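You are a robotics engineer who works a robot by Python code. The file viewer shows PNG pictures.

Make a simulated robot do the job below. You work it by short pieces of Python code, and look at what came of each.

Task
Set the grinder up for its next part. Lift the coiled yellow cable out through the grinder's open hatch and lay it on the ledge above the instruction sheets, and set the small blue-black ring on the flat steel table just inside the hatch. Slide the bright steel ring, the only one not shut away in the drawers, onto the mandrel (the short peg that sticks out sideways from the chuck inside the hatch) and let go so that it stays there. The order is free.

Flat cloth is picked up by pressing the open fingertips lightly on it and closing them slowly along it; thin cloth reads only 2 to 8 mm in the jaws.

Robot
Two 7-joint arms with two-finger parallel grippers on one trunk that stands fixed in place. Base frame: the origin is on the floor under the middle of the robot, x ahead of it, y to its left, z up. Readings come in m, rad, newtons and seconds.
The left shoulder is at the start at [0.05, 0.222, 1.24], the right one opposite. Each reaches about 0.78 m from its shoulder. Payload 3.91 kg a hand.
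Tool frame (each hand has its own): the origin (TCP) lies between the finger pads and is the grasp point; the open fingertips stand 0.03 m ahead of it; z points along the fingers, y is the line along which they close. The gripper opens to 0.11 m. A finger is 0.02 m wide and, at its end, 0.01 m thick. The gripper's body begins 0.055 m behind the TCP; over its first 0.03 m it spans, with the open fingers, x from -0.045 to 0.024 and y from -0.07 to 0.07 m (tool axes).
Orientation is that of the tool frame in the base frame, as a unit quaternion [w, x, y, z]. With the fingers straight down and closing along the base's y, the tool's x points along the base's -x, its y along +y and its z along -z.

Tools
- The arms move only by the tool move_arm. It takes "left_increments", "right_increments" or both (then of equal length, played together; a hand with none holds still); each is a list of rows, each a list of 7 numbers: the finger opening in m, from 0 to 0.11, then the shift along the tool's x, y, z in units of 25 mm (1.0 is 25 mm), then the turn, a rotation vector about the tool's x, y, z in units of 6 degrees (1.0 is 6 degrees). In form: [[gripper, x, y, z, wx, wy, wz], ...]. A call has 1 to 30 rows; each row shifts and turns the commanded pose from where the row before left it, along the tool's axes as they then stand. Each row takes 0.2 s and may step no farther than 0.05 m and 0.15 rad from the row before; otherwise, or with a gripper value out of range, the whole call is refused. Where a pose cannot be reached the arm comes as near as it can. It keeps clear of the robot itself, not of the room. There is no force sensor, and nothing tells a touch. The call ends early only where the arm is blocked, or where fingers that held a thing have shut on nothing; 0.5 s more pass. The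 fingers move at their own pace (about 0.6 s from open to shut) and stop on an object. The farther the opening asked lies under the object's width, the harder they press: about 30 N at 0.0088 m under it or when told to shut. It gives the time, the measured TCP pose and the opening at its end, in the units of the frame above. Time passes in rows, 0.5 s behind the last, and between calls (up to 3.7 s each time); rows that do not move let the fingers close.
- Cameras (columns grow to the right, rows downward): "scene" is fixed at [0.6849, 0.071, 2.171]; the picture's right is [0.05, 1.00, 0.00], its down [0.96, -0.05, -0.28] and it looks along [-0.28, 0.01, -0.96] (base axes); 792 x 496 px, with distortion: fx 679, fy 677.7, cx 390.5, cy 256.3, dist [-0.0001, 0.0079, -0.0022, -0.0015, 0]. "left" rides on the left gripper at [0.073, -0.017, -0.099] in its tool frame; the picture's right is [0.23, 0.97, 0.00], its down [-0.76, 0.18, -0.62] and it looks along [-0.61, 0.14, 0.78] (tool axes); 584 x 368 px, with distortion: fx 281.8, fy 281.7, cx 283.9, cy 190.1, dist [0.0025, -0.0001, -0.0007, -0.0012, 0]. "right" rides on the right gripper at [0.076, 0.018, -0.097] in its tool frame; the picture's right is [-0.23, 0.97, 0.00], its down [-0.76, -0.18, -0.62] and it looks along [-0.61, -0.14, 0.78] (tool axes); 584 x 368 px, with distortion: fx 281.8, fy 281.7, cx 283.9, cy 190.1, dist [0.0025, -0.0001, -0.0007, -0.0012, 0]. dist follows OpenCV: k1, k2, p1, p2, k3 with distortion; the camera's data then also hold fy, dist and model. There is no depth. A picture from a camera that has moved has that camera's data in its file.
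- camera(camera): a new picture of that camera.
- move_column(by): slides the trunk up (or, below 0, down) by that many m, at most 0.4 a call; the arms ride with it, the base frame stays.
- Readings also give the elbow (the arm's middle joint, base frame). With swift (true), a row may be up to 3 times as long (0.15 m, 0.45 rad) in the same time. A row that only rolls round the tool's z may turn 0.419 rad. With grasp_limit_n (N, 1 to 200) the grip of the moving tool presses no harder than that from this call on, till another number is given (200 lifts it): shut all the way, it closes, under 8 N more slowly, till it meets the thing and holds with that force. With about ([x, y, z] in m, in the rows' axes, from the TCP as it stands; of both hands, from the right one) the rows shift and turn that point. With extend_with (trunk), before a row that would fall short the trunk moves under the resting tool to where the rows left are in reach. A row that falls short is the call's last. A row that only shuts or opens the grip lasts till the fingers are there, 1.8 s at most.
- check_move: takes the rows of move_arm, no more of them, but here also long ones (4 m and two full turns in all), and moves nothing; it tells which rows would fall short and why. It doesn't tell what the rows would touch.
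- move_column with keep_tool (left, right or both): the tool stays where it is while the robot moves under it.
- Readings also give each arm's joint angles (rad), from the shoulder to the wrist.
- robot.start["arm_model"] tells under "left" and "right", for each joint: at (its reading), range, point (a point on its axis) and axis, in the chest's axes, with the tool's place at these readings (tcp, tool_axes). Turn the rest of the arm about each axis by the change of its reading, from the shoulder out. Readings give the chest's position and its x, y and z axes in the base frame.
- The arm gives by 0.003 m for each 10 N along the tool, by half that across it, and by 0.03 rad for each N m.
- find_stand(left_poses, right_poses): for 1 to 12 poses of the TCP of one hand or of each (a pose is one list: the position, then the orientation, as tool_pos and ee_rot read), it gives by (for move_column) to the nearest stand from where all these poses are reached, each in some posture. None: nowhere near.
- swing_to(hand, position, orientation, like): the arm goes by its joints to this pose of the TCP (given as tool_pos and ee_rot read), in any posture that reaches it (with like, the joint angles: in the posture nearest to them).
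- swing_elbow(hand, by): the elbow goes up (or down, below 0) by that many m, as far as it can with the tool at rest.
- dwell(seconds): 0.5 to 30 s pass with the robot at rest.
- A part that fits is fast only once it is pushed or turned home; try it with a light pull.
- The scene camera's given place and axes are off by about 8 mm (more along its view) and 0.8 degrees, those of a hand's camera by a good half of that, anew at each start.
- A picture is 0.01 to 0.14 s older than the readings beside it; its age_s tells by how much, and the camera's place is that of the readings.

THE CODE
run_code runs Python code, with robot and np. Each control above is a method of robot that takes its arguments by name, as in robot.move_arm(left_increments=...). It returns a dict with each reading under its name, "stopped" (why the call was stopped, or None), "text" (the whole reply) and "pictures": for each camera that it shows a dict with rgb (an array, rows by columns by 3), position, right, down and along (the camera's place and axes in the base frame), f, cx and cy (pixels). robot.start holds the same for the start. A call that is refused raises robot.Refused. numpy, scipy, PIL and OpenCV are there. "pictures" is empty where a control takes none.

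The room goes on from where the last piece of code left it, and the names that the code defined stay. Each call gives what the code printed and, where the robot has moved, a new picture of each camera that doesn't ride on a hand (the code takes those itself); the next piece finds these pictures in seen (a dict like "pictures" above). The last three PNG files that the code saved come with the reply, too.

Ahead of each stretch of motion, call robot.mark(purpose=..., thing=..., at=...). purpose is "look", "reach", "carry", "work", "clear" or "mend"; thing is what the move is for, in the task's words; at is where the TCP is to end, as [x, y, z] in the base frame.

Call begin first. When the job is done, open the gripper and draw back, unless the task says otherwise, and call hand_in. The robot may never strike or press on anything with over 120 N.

Request:
begin()

```text
The code runs in /workdir/runs/start0.
time_s: 0.0
left_tool_pos: [0.3553, 0.3396, 1.4502]
left_ee_rot: [0.0, 0.001, 1.0, 0.0]
left_grip_width: 0.11
left_joint angles: [2.721, -0.274, 2.009, 1.124, 0.553, 2.011, 2.309]
left_elbow: [0.1757, 0.1576, 1.5031]
right_tool_pos: [0.3403, 0.0201, 1.4504]
right_ee_rot: [0.001, 0.001, 1.0, 0.001]
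right_grip_width: 0.11
right_joint angles: [2.681, -0.07, -1.953, 0.843, -0.443, 2.011, -2.185]
right_elbow: [0.1872, -0.1816, 1.5016]
trunk travel left (down, up): [-0.482, 0.0]
chest position: [-0.0002, 0.0006, 1.2394]
chest axes: [[1.0, -0.0002, 0.0], [0.0002, 1.0, 0.0], [0.0, 0.0, 1.0]]
at 0 s; pictures: scene
```

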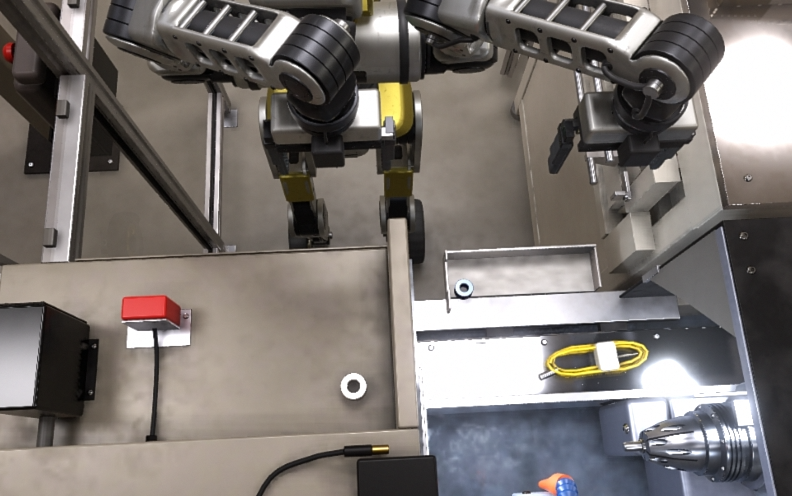

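```python
from PIL import Image
import cv2, json
print(robot.start.keys())
print(robot.start['text'])
print(robot.start['arm_model'])
S0=robot.start['pictures']['scene']
print({k:v for k,v in S0.items() if k!='rgb'})
def save(p,name,scale=2,box=None):
    im=Image.fromarray(np.asarray(p['rgb']).astype(np.uint8))
    if box: im=im.crop(box)
    im=im.resize((int(im.width*scale),int(im.height*scale)),Image.LANCZOS)
    im.save(name)
def cam(c):
    return robot.camera(camera=c)['pictures'][c]
L0=cam('left');R0=cam('right')
print({k:v for k,v in L0.items() if k!='rgb'})
print({k:v for k,v in R0.items() if k!='rgb'})
save(S0,'s.png');save(L0,'l.png');save(R0,'r.png')
```

```text
dict_keys(['stopped', 'text', 'time_s', 'left_tool_pos', 'left_ee_rot', 'left_grip_width', 'left_joint angles', 'left_elbow', 'right_tool_pos', 'right_ee_rot', 'right_grip_width', 'right_joint angles', 'right_elbow', 'trunk travel left (down, up)', 'chest position', 'chest axes', 'pictures', 'arm_model'])
time_s: 0.0
left_tool_pos: [0.3553, 0.3396, 1.4502]
left_ee_rot: [0.0, 0.001, 1.0, 0.0]
left_grip_width: 0.11
left_joint angles: [2.721, -0.274, 2.009, 1.124, 0.553, 2.011, 2.309]
left_elbow: [0.1757, 0.1576, 1.5031]
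right_tool_pos: [0.3403, 0.0201, 1.4504]
right_ee_rot: [0.001, 0.001, 1.0, 0.001]
right_grip_width: 0.11
right_joint angles: [2.681, -0.07, -1.953, 0.843, -0.443, 2.011, -2.185]
right_elbow: [0.1872, -0.1816, 1.5016]
trunk travel left (down, up): [-0.482, 0.0]
chest position: [-0.0002, 0.0006, 1.2394]
chest axes: [[1.0, -0.0002, 0.0], [0.0002, 1.0, 0.0], [0.0, 0.0, 1.0]]
{'left': {'at': [2.72132, -0.27454, 2.00887, 1.12417, 0.55257, 2.00992, 2.30942], 'range': [[-1.15192, 2.96706], [-0.40143, 2.56563], [-2.56563, 2.56563], [0.03491, 2.51327], [-2.86234, 2.86234], [-2.00713, 2.00713], [-3.00197, 3.00197]], 'point': [[0.05, 0.1578, 0.0], [0.05, 0.2222, 0.0], [0.0851, 0.198, 0.0785], [0.1766, 0.159, 0.2625], [0.2357, 0.2082, 0.3172], [0.355, 0.3392, 0.4005], [0.355, 0.3392, 0.3455]], 'axis': [[0.0, -1.0, 0.0], [-0.913, 0.0, 0.408], [-0.3928, 0.2711, -0.8788], [-0.7798, 0.4083, 0.4745], [-0.6093, -0.669, -0.4257], [-0.7392, 0.6735, -0.0005], [-0.0008, 0.0, 1.0]], 'slides': [False, False, False, False, False, False, False], 'tcp': [0.3551, 0.3392, 0.2105], 'tool_axes': [[-1.0, 0.0003, -0.0008], [0.0003, 1.0, 0.0], [0.0008, 0.0, -1.0]]}, 'right': {'at': [2.68152, -0.07051, -1.9525, 0.84387, -0.44401, 2.00992, -2.18498], 'range': [[-1.15192, 2.96706], [-0.40143, 2.56563], [-2.56563, 2.56563], [0.03491, 2.51327], [-2.86234, 2.86234], [-2.00713, 2.00713], [-3.00197, 3.00197]], 'point': [[0.05, -0.1578, 0.0], [0.05, -0.2222, 0.0], [0.0895, -0.216, 0.0798], [0.1879, -0.1828, 0.2615], [0.2386, -0.126, 0.3172], [0.3408, 0.0187, 0.4008], [0.3409, 0.0187, 0.3458]], 'axis': [[0.0, -1.0, 0.0], [0.8961, 0.0, -0.4439], [0.4428, 0.0704, 0.8938], [-0.8432, 0.3716, 0.3885], [0.522, 0.7385, 0.4268], [-0.8166, 0.5772, 0.0], [0.001, 0.0014, -1.0]], 'slides': [False, False, False, False, False, False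, False], 'tcp': [0.341, 0.0189, 0.2108], 'tool_axes': [[-1.0, 0.0011, -0.001], [0.0011, 1.0, 0.0015], [0.001, 0.0014, -1.0]]}}
{'position': array([0.6849, 0.071 , 2.171 ]), 'right': array([0.0505, 0.9987, 0.    ]), 'down': array([ 0.9582, -0.0485, -0.282 ]), 'along': array([-0.2816,  0.0142, -0.9594]), 'f': 679.0, 'cx': 390.5, 'cy': 256.3, 'fy': 677.7, 'dist': array([-0.0001,  0.0079, -0.0022, -0.0015,  0.    ]), 'model': 'radial', 'age_s': 0.027}
{'position': array([0.2821, 0.3225, 1.5505]), 'right': array([-2.268e-01,  9.740e-01, -2.000e-04]), 'down': array([0.7614, 0.1774, 0.6236]), 'along': array([ 0.6074,  0.1413, -0.7818]), 'f': 281.8, 'cx': 283.9, 'cy': 190.1, 'fy': 281.7, 'dist': array([ 0.0025, -0.0001, -0.0007, -0.0012,  0.    ]), 'model': 'radial', 'age_s': 0.044}
{'position': array([0.2664, 0.0371, 1.547 ]), 'right': array([0.2305, 0.973 , 0.003 ]), 'down': array([ 0.7603, -0.182 ,  0.6235]), 'along': array([ 0.6073, -0.1415, -0.7818]), 'f': 281.8, 'cx': 283.9, 'cy': 190.1, 'fy': 281.7, 'dist': array([ 0.0025, -0.0001, -0.0007, -0.0012,  0.    ]), 'model': 'radial', 'age_s': 0.041}
at 0 s; pictures: s.png, l.png, r.png
```

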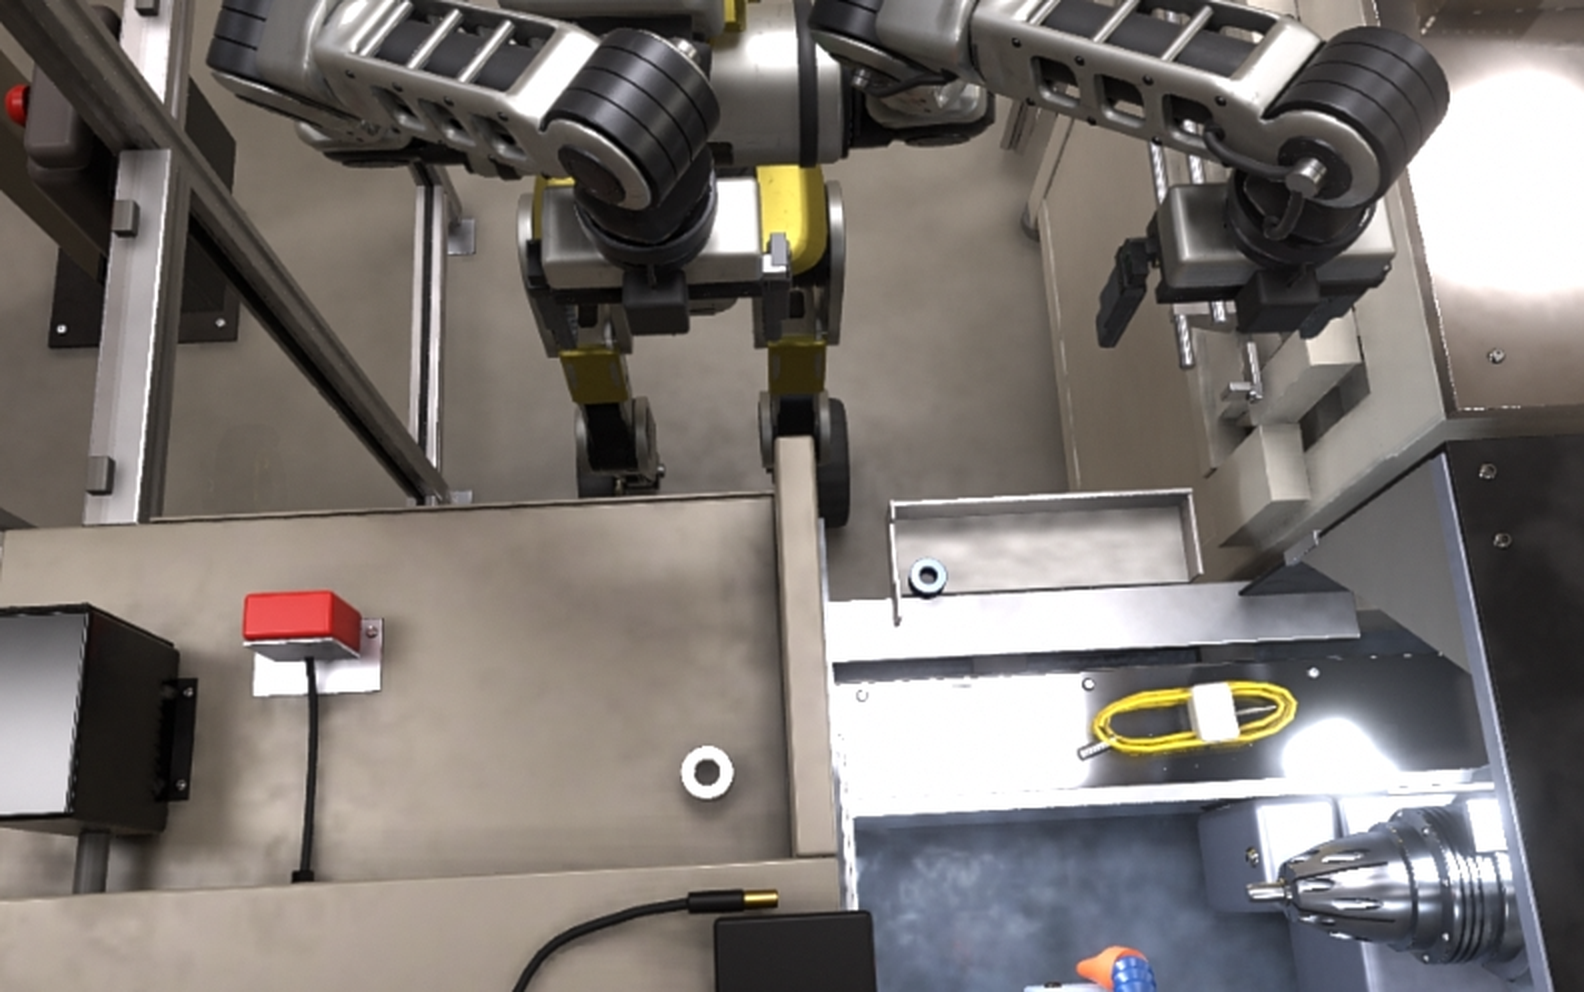

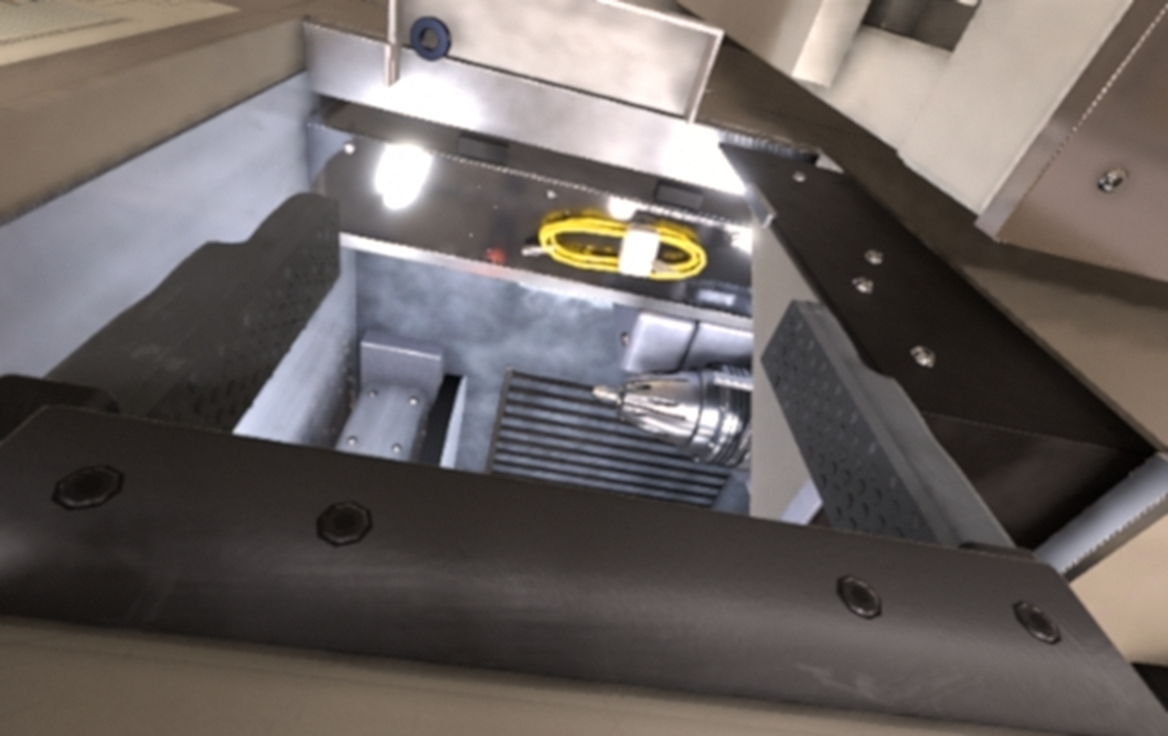

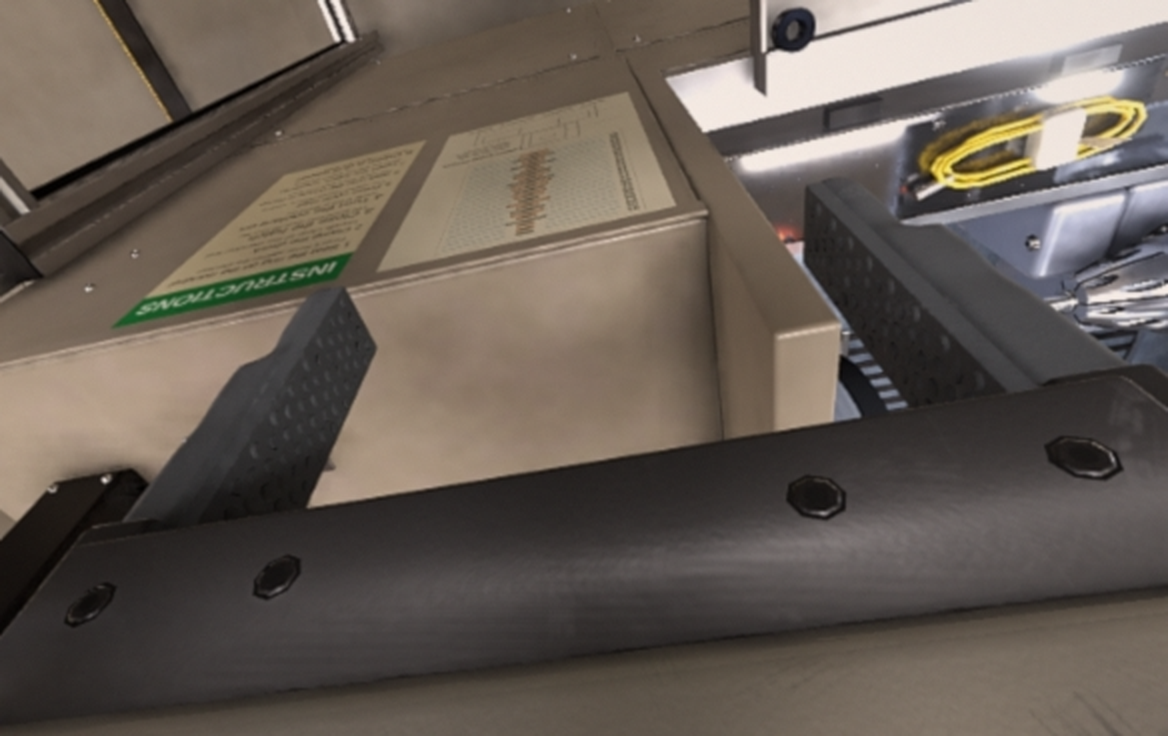

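```python
from scipy.spatial.transform import Rotation as Rot
from scipy.optimize import least_squares
np.set_printoptions(precision=4,suppress=True,linewidth=160)
def KD(p):
    return np.array([[p['f'],0,p['cx']],[0,p.get('fy',p['f']),p['cy']],[0,0,1.]]),np.array(p['dist'],float)
def Rc(p): return np.array([p['right'],p['down'],p['along']]).T
def ray(p,uv):
    K,D=KD(p)
    n=cv2.undistortPoints(np.array([[uv]],float),K,D)[0,0]
    d=Rc(p)@np.array([n[0],n[1],1]); return np.array(p['position']),d/np.linalg.norm(d)
def proj(p,X):
    K,D=KD(p); X=np.atleast_2d(np.array(X,float))
    Y=(X-p['position'])@Rc(p)
    return cv2.projectPoints(Y,np.zeros(3),np.zeros(3),K,D)[0][:,0,:].squeeze()
def tri(*obs):
    A=np.zeros((3,3));b=np.zeros(3)
    for p,uv in obs:
        o,d=ray(p,uv);M=np.eye(3)-np.outer(d,d);A+=M;b+=M@o
    X=np.linalg.solve(A,b)
    return X,[np.round(proj(p,X)-uv,1) for p,uv in obs]
def onz(p,uv,z):
    o,d=ray(p,uv);return o+d*(z-o[2])/d[2]
from PIL import ImageDraw
def zoom(p,box,name,s=6,step=10):
    im=Image.fromarray(np.asarray(p['rgb']).astype(np.uint8)).crop(box)
    im=im.resize((im.width*s,im.height*s),Image.BICUBIC)
    d=ImageDraw.Draw(im)
    for u in range((box[0]//step+1)*step,box[2],step):
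        x=(u-box[0]+.5)*s; d.line([(x,0),(x,8)],fill=(255,0,0)); d.text((x-8,10),str(u),fill=(255,0,0))
        for v in range((box[1]//step+1)*step,box[3],step):
            y=(v-box[1]+.5)*s; d.rectangle([x-.5,y-.5,x+.5,y+.5],fill=(255,0,0))
    for v in range((box[1]//step+1)*step,box[3],step):
        y=(v-box[1]+.5)*s; d.line([(0,y),(8,y)],fill=(255,0,0)); d.text((10,y-5),str(v),fill=(255,0,0))
    im.save(name); return im
zoom(S0,(400,220,792,496),'s.png',4,20)
zoom(L0,(130,0,440,270),'l.png',5,20)
zoom(R0,(300,0,584,230),'r.png',5,20)
```

```text
at 0 s; pictures: s.png, l.png, r.png
```

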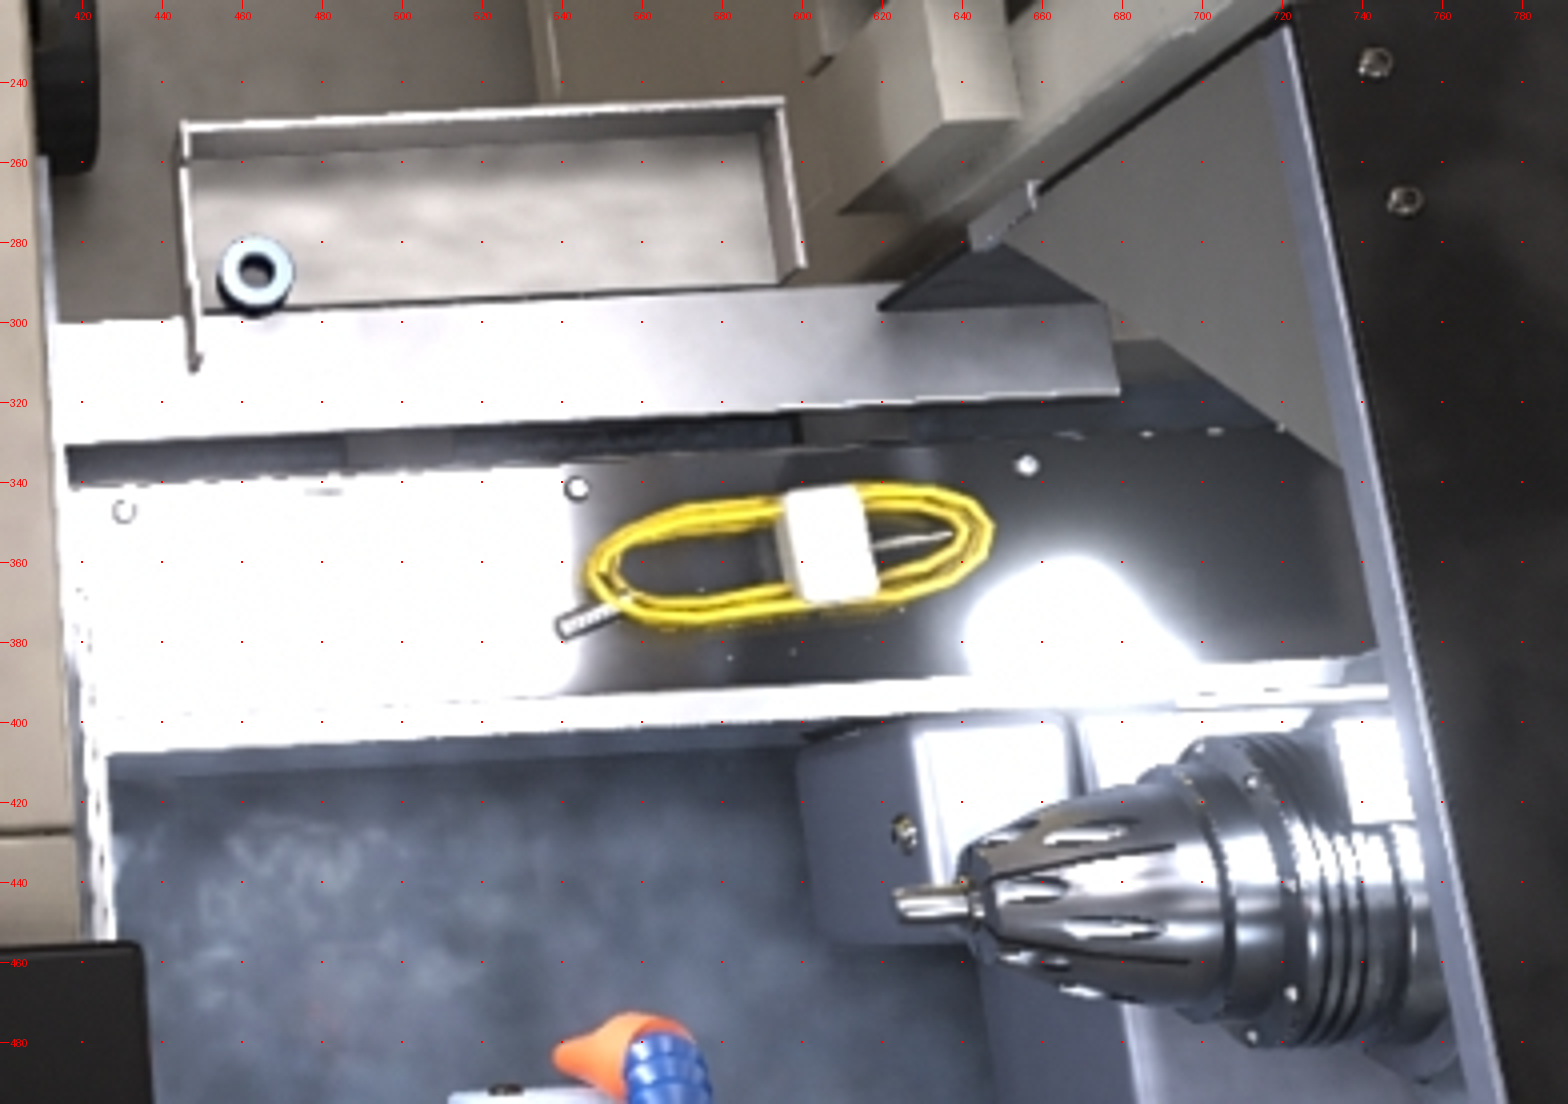

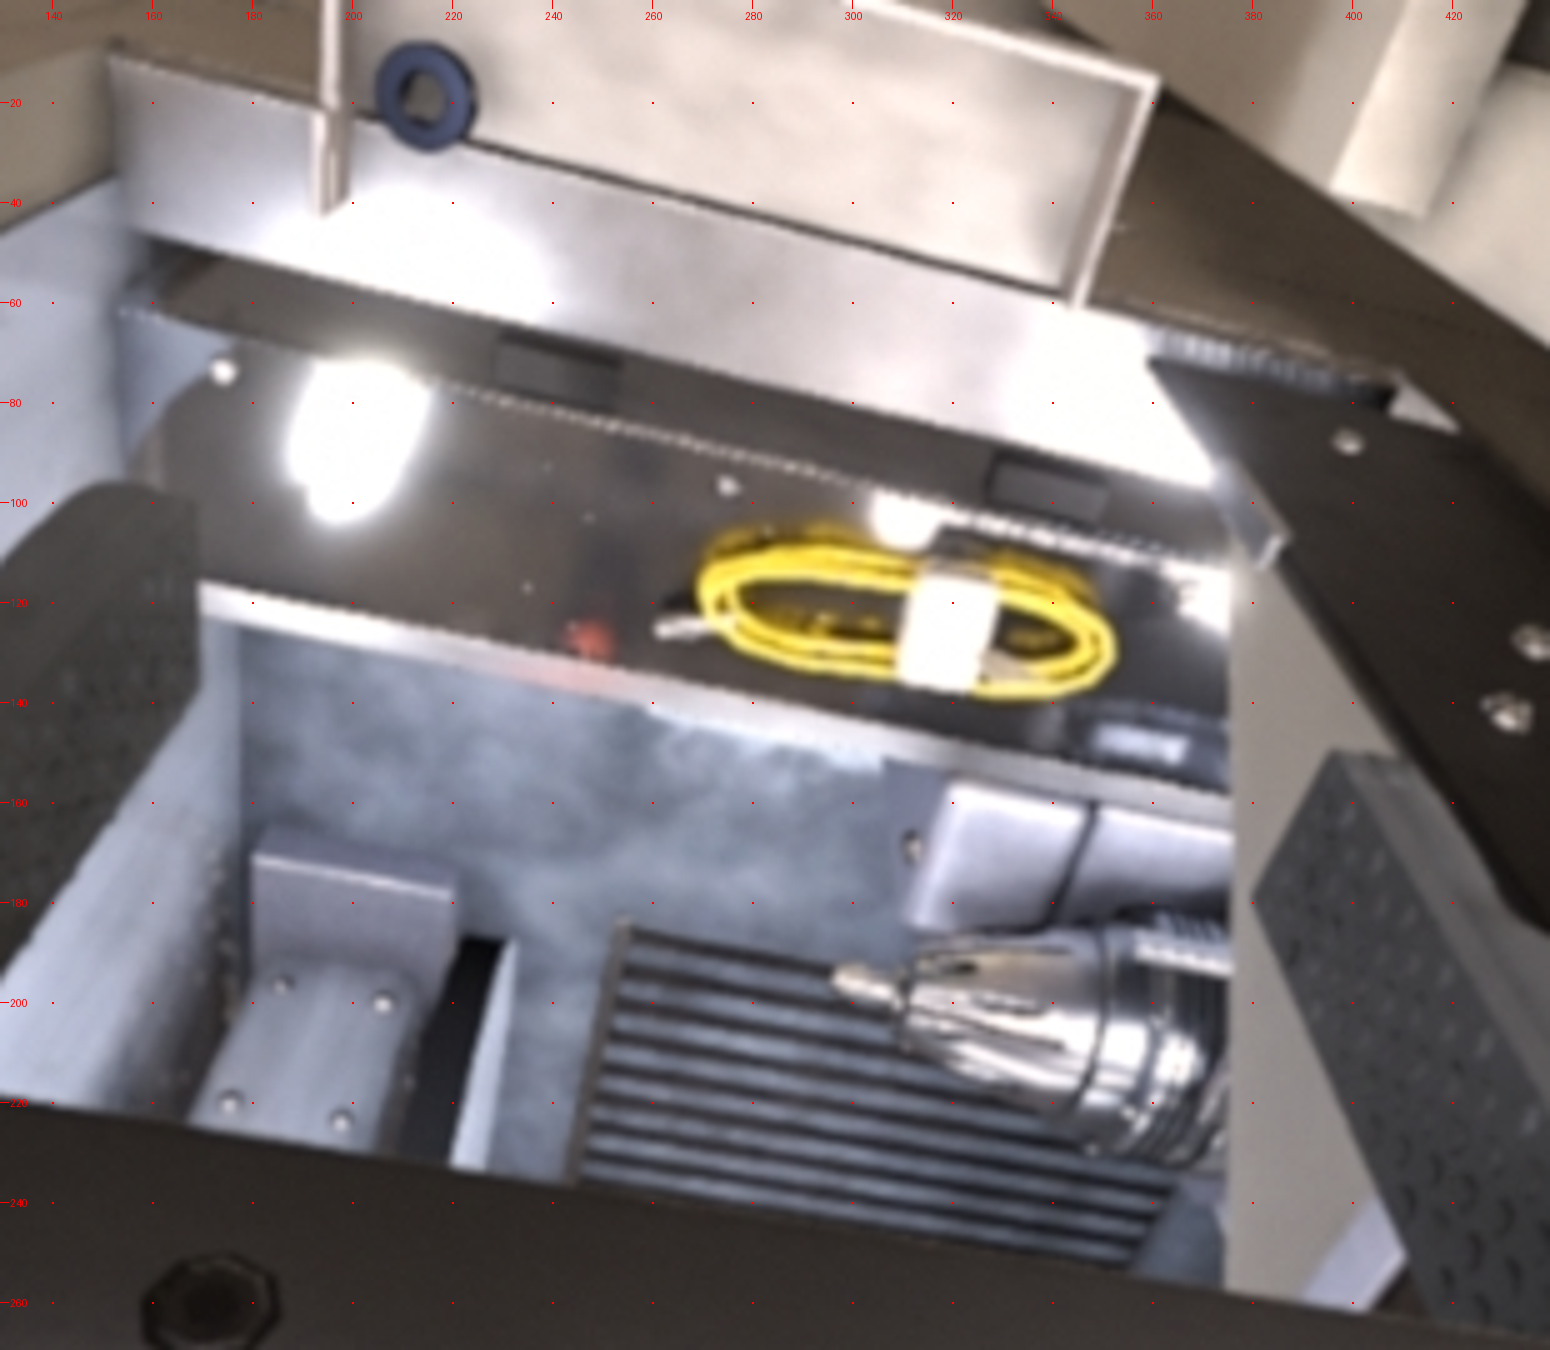

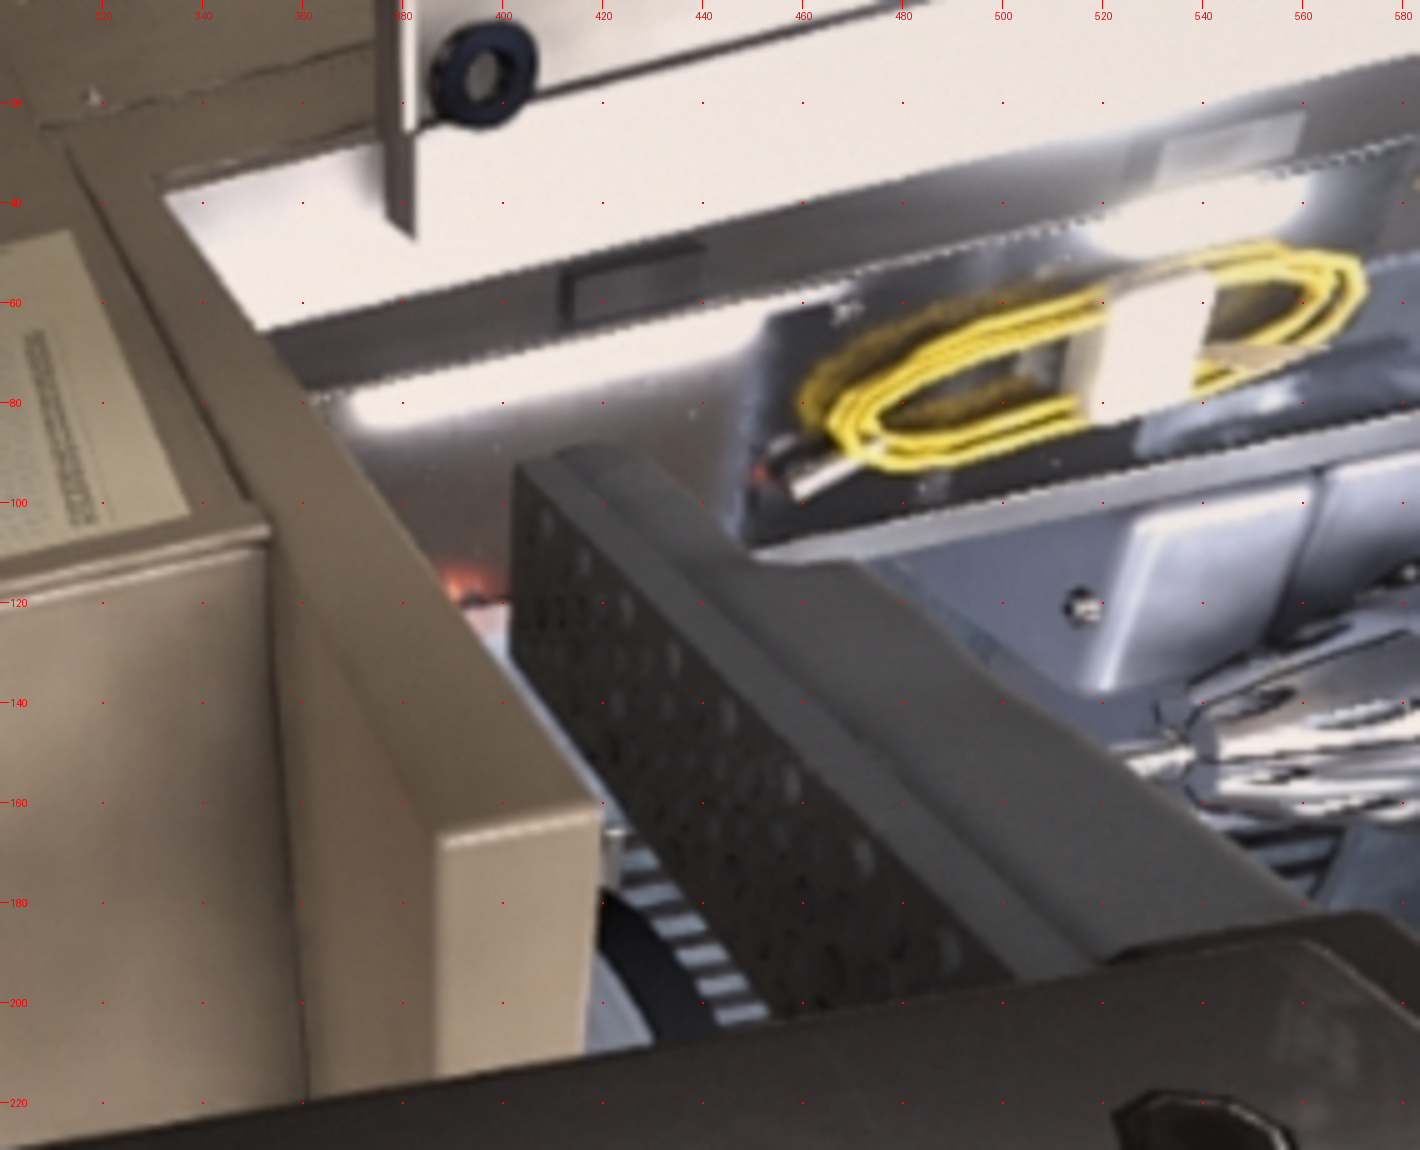

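```python
F={
'blue':[(S0,(463.3,287.3)),(L0,(214.6,19.2)),(R0,(396.8,15))],
'screwL':[(S0,(430.5,347.2)),(L0,(174.2,73.6))],
'screwM':[(S0,(543.7,341.4)),(L0,(275,96.6)),(R0,(469,61.5))],
'plug':[(S0,(540,376.5)),(L0,(261,125.3)),(R0,(458.5,98))],
'screwB':[(S0,(625.6,428)),(L0,(312,168.7)),(R0,(515.8,121))],
'mtip':[(S0,(624,445.6)),(L0,(296.3,194.8))],
'mbase':[(S0,(642,445.2)),(L0,(309.5,198)),(R0,(537,150.3))],
'trayNR':[(S0,(595.3,244.2)),(L0,(361,15))],
'trayFR':[(S0,(600.5,286)),(L0,(345.5,61))],
'tapeNL':[(S0,(596.5,342.5)),(L0,(313.5,113.5)),(R0,(522.5,58))],
'tapeNR':[(S0,(614,341)),(L0,(328.5,116)),(R0,(542,53.5))],
'tapeFL':[(S0,(601,370)),(L0,(309.5,135.5)),(R0,(518,84.5))],
'tapeFR':[(S0,(619,369)),(L0,(324.5,138)),(R0,(537.5,79))],
'wallL':[(S0,(387.5,219)),(R0,(387.5,167.5))],
'wallR':[(S0,(406.5,218)),(R0,(419.5,162))],
'ledgeC':[(S0,(386.5,246)),(R0,(353,106))],
'scr1':[(S0,(743.3,235.2)),(L0,(436.5,128))],
'scr2':[(S0,(750.6,269.5)),(L0,(431,142))],
'scr1b':[(S0,(743.3,235.2)),(L0,(431,142))],
'scr2b':[(S0,(750.6,269.5)),(L0,(461,178))],
'trayrod':[(S0,(448,312)),(L0,(195,43)),(R0,(381,47))],
'sillL':[(S0,(413,300)),(L0,(151.5,11)),(R0,(332,38.5))],
}
for k,o in F.items(): print(k,*tri(*o))
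```

```text
blue [0.3878 0.2201 0.9458] [array([-0.8, -2.2]), array([2.4, 0.7]), array([-1.8,  2.9])]
screwL [0.5008 0.1492 0.9598] [array([-1.6, -1. ]), array([1.4, 1.3])]
screwM [0.4992 0.3568 0.9553] [array([-0.1, -1.6]), array([ 1.5, -0.1]), array([-2.1,  2.3])]
plug [0.5634 0.3392 0.9715] [array([-0.3, -1.4]), array([ 1.5, -0. ]), array([-1.8,  1.9])]
screwB [0.6595 0.4848 0.9526] [array([ 0.9, -0.8]), array([ 0.3, -0.8]), array([-1.2,  1.5])]
mtip [0.6897 0.4479 1.0354] [array([-0.3,  0. ]), array([0.2, 0.1])]
mbase [0.6882 0.4808 1.0361] [array([ 1.9, -1.7]), array([ 0.5, -1. ]), array([-2.7,  2.3])]
trayNR [0.3202 0.4781 0.9424] [array([-0.3, -0. ]), array([0.3, 0.2])]
trayFR [0.4016 0.4783 0.9404] [array([0.1, 0. ]), array([-0.1, -0.1])]
tapeNL [0.5091 0.4447 0.9743] [array([-0.7, -1.5]), array([ 1.9, -0.1]), array([-2.4,  2.5])]
tapeNR [0.508  0.4772 0.9745] [array([-0.1, -1.6]), array([1.4, 0.2]), array([-2.8,  2.1])]
tapeFL [0.5589 0.4475 0.978 ] [array([ 0.8, -1.2]), array([ 0.7, -0.6]), array([-2.1,  2. ])]
tapeFR [0.5578 0.482  0.9763] [array([ 1.9, -1.7]), array([ 0.4, -0.8]), array([-3.1,  2.6])]
wallL [0.4007 0.0838 1.3708] [array([ 1.8, -0.5]), array([-3.2,  1. ])]
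wallR [0.4007 0.1071 1.3714] [array([ 1.4, -0.6]), array([-2.8,  0.9])]
ledgeC [0.3996 0.0814 1.2529] [array([ 1.2, -0.3]), array([-1.6,  0.6])]
scr1 [0.4025 0.5895 1.2025] [array([-16.9,   5.6]), array([18.6,  4.7])]
scr2 [0.4427 0.6219 1.1547] [array([-13.2,   4.3]), array([12.8,  3.3])]
scr1b [0.4116 0.5725 1.233 ] [array([-17.3,   5.8]), array([19.4,  5.2])]
scr2b [0.4525 0.6073 1.2326] [array([ 4.7, -2.5]), array([-5.8, -0.8])]
trayrod [0.4342 0.1882 0.9526] [array([-0.4, -2.4]), array([2.5, 0.4]), array([-2.1,  3.1])]
sillL [0.4027 0.111  0.9394] [array([-8.7, -3.5]), array([5.6, 1.7]), array([4.1, 2.8])]
at 0 s; pictures: none, as the robot has not moved
```

```python
zoom(S0,(300,200,460,496),'s.png',5,20)
a=zoom(S0,(435,262,495,322),'a.png',12,10);b=zoom(S0,(325,356,385,416),'b.png',12,10);c=zoom(L0,(180,0,240,60),'c.png',12,10);d=zoom(R0,(365,0,425,60),'d.png',12,10)
def mosaic(ims,name,n=2):
    w=max(i.width for i in ims);h=max(i.height for i in ims)
    m=Image.new('RGB',(w*n,h*((len(ims)+n-1)//n)))
    for k,i in enumerate(ims): m.paste(i,((k%n)*w,(k//n)*h))
    m.save(name)
zoom(S0,(300,200,460,496),'s.png',5,20)
zoom(S0,(240,0,740,200),'g.png',3,20)
mosaic([a,b,c,d],'m.png')
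```

```text
at 0 s; pictures: s.png, g.png, m.png
```

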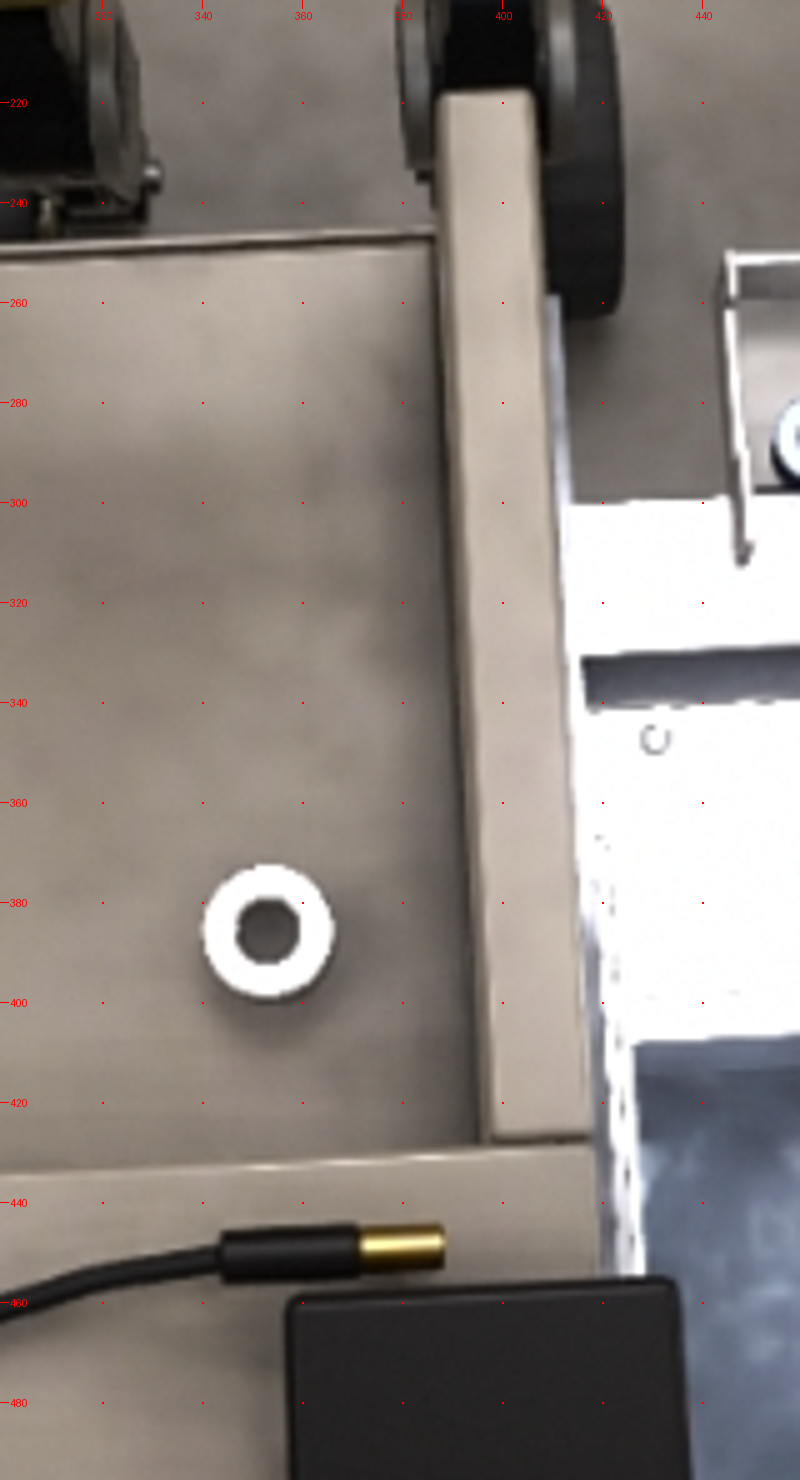

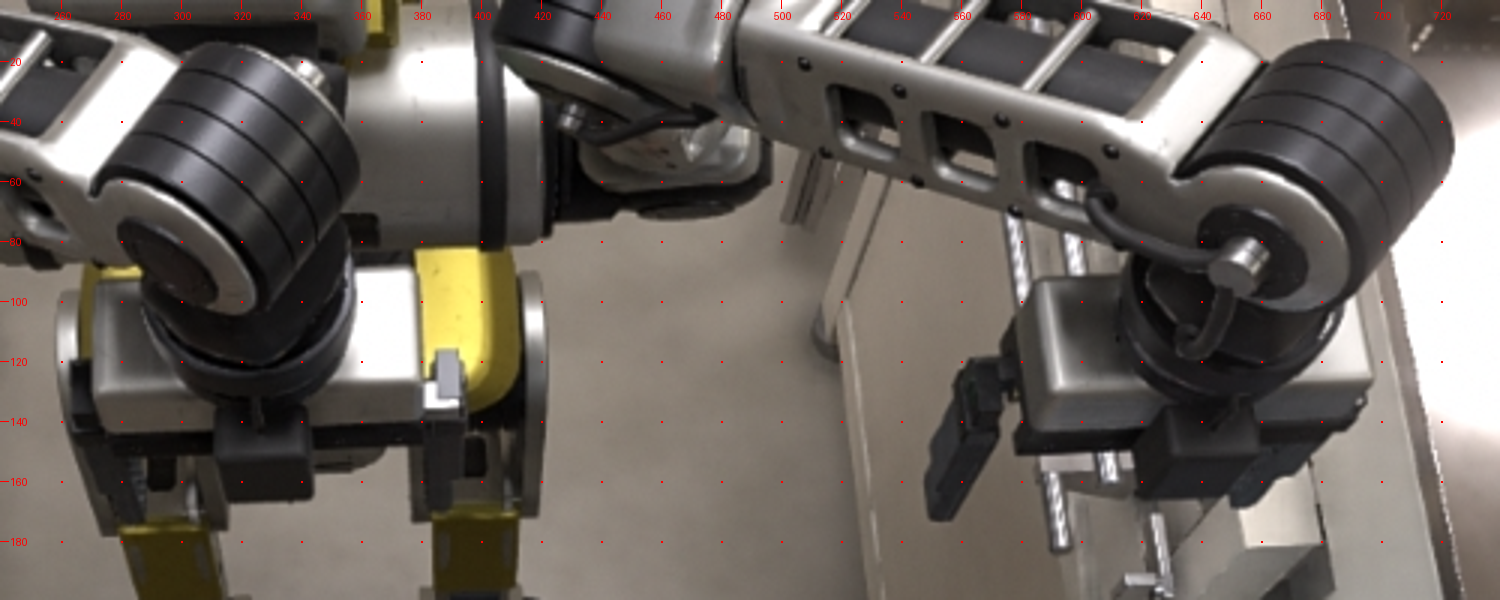

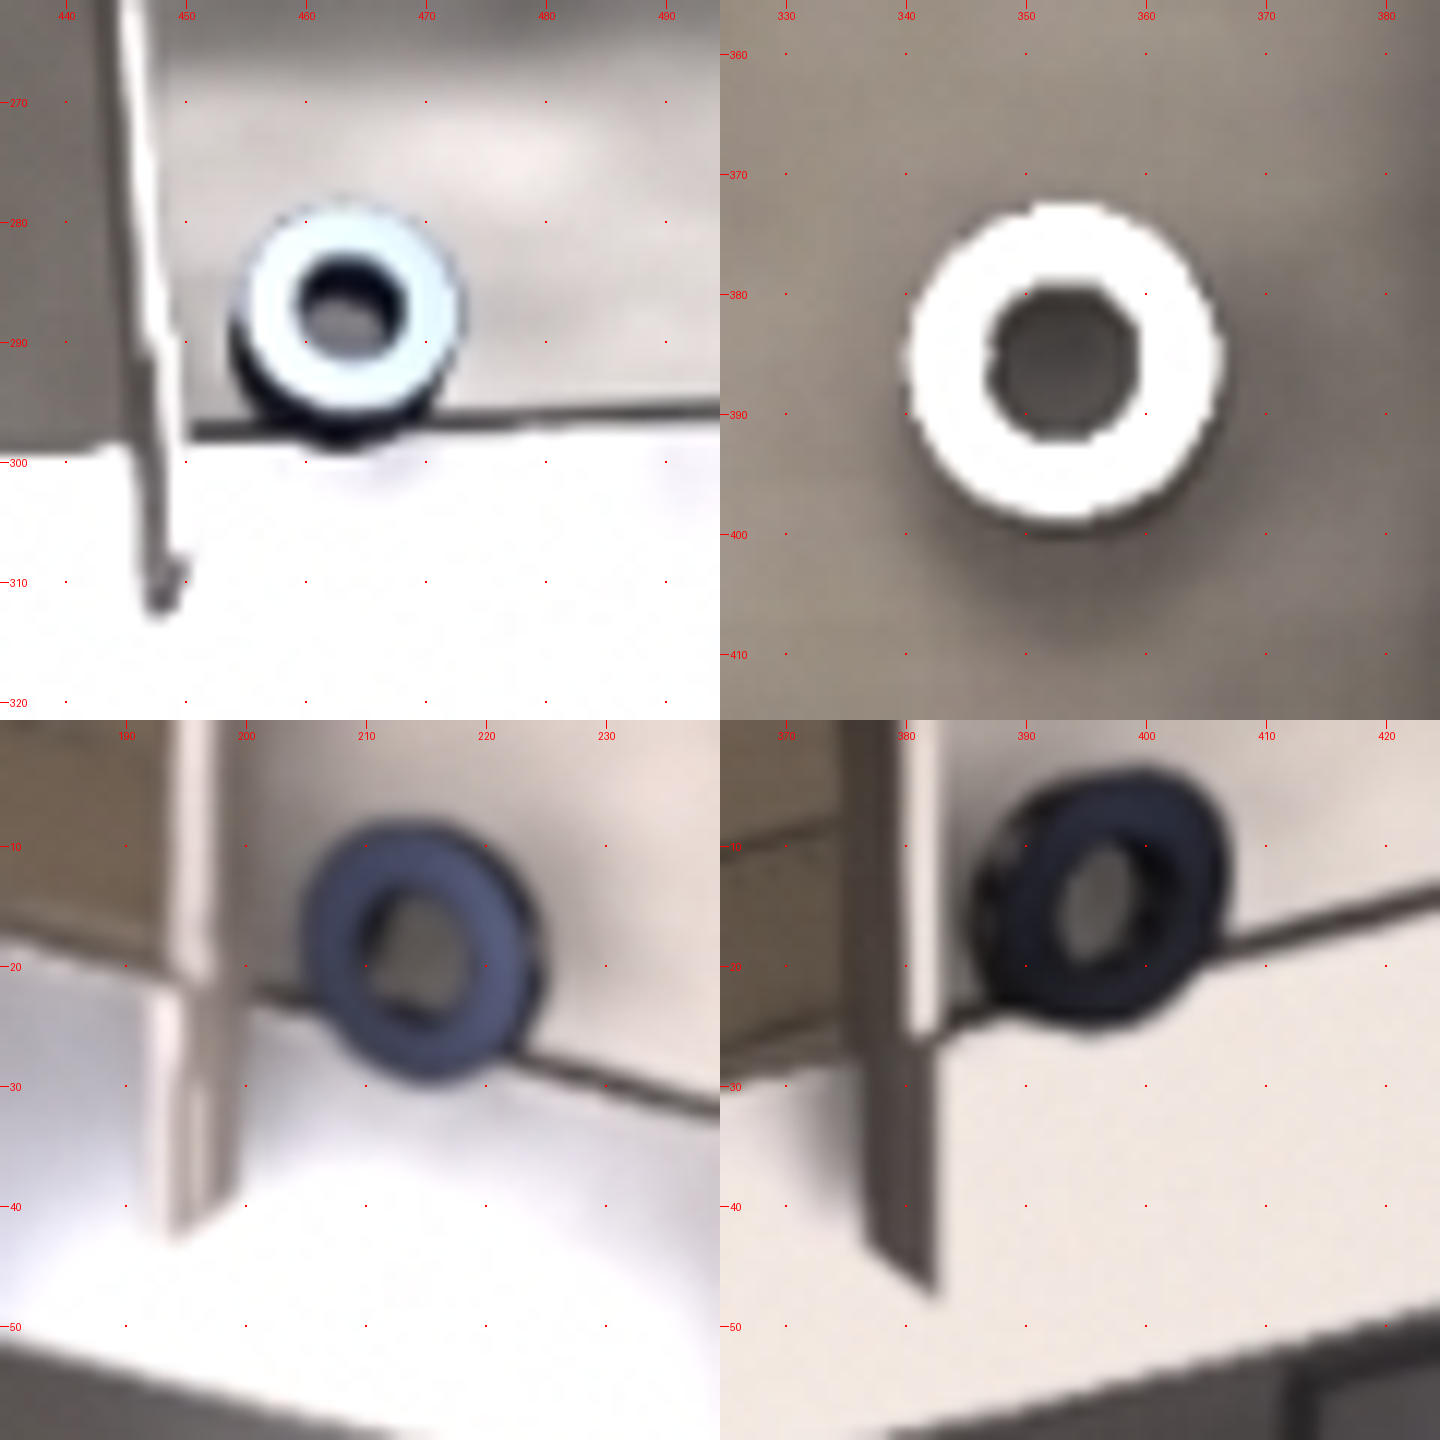

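```python
def Rq(q): return Rot.from_quat([q[1],q[2],q[3],q[0]]).as_matrix()
def qR(R): q=Rot.from_matrix(R).as_quat(); return [q[3],q[0],q[1],q[2]]
st=robot.start
for h,P in(('left',L0),('right',R0)):
    p=np.array(st[h+'_tool_pos']);R=Rq(st[h+'_ee_rot'])
    print(h,p,st[h+'_ee_rot'],'cam in tool',R.T@(P['position']-p),'\n',R.T@Rc(P))
    for y in(-.055,.055):
        for x in(.01,-.01):
            X=p+R@[x,y,.03];print(x,y,proj(P,X),proj(S0,X))
r=robot.camera(camera='left');print(r.keys(),r['text'])
mosaic([zoom(L0,(120,80,200,160),'a.png',9),zoom(L0,(360,130,440,210),'a.png',9),zoom(R0,(130,130,210,210),'a.png',9),zoom(R0,(380,70,460,150),'a.png',9)],'m.png')
mosaic([zoom(S0,(250,110,330,190),'a.png',9),zoom(S0,(350,110,430,190),'a.png',9),zoom(S0,(530,110,610,190),'a.png',9),zoom(S0,(620,110,700,190),'a.png',9)],'m2.png')
import os;os.remove('a.png')
```

```text
left [0.3553 0.3396 1.4502] [0.0, 0.001, 1.0, 0.0] cam in tool [ 0.0732 -0.0172 -0.1003] 
 [[ 0.2287 -0.761  -0.6071]
 [ 0.9735  0.1789  0.1425]
 [ 0.0002 -0.6236  0.7818]]
0.01 -0.055 [176.6604 106.4573] [553.0649 153.4561]
-0.01 -0.055 [176.7802 142.6183] [554.9874 168.7307]
0.01 0.055 [388.496  152.1688] [643.5447 149.3106]
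-0.01 0.055 [372.766  181.3627] [646.0763 164.525 ]
right [0.3403 0.0201 1.4504] [0.001, 0.001, 1.0, 0.001] cam in tool [ 0.0737  0.017  -0.0967] 
 [[-0.2286 -0.7619 -0.606 ]
 [ 0.9735 -0.1792 -0.1419]
 [-0.0006 -0.6223  0.7827]]
0.01 -0.055 [177.7726 156.9448] [287.8252 154.3015]
-0.01 -0.055 [193.9107 186.3061] [287.9374 169.5947]
0.01 0.055 [393.2886 111.1395] [379.1006 150.2416]
-0.01 0.055 [393.0061 147.4788] [379.8387 165.4768]
dict_keys(['stopped', 'text', 'taken', 'pictures']) taken
at 0 s; pictures: m.png, m2.png
```

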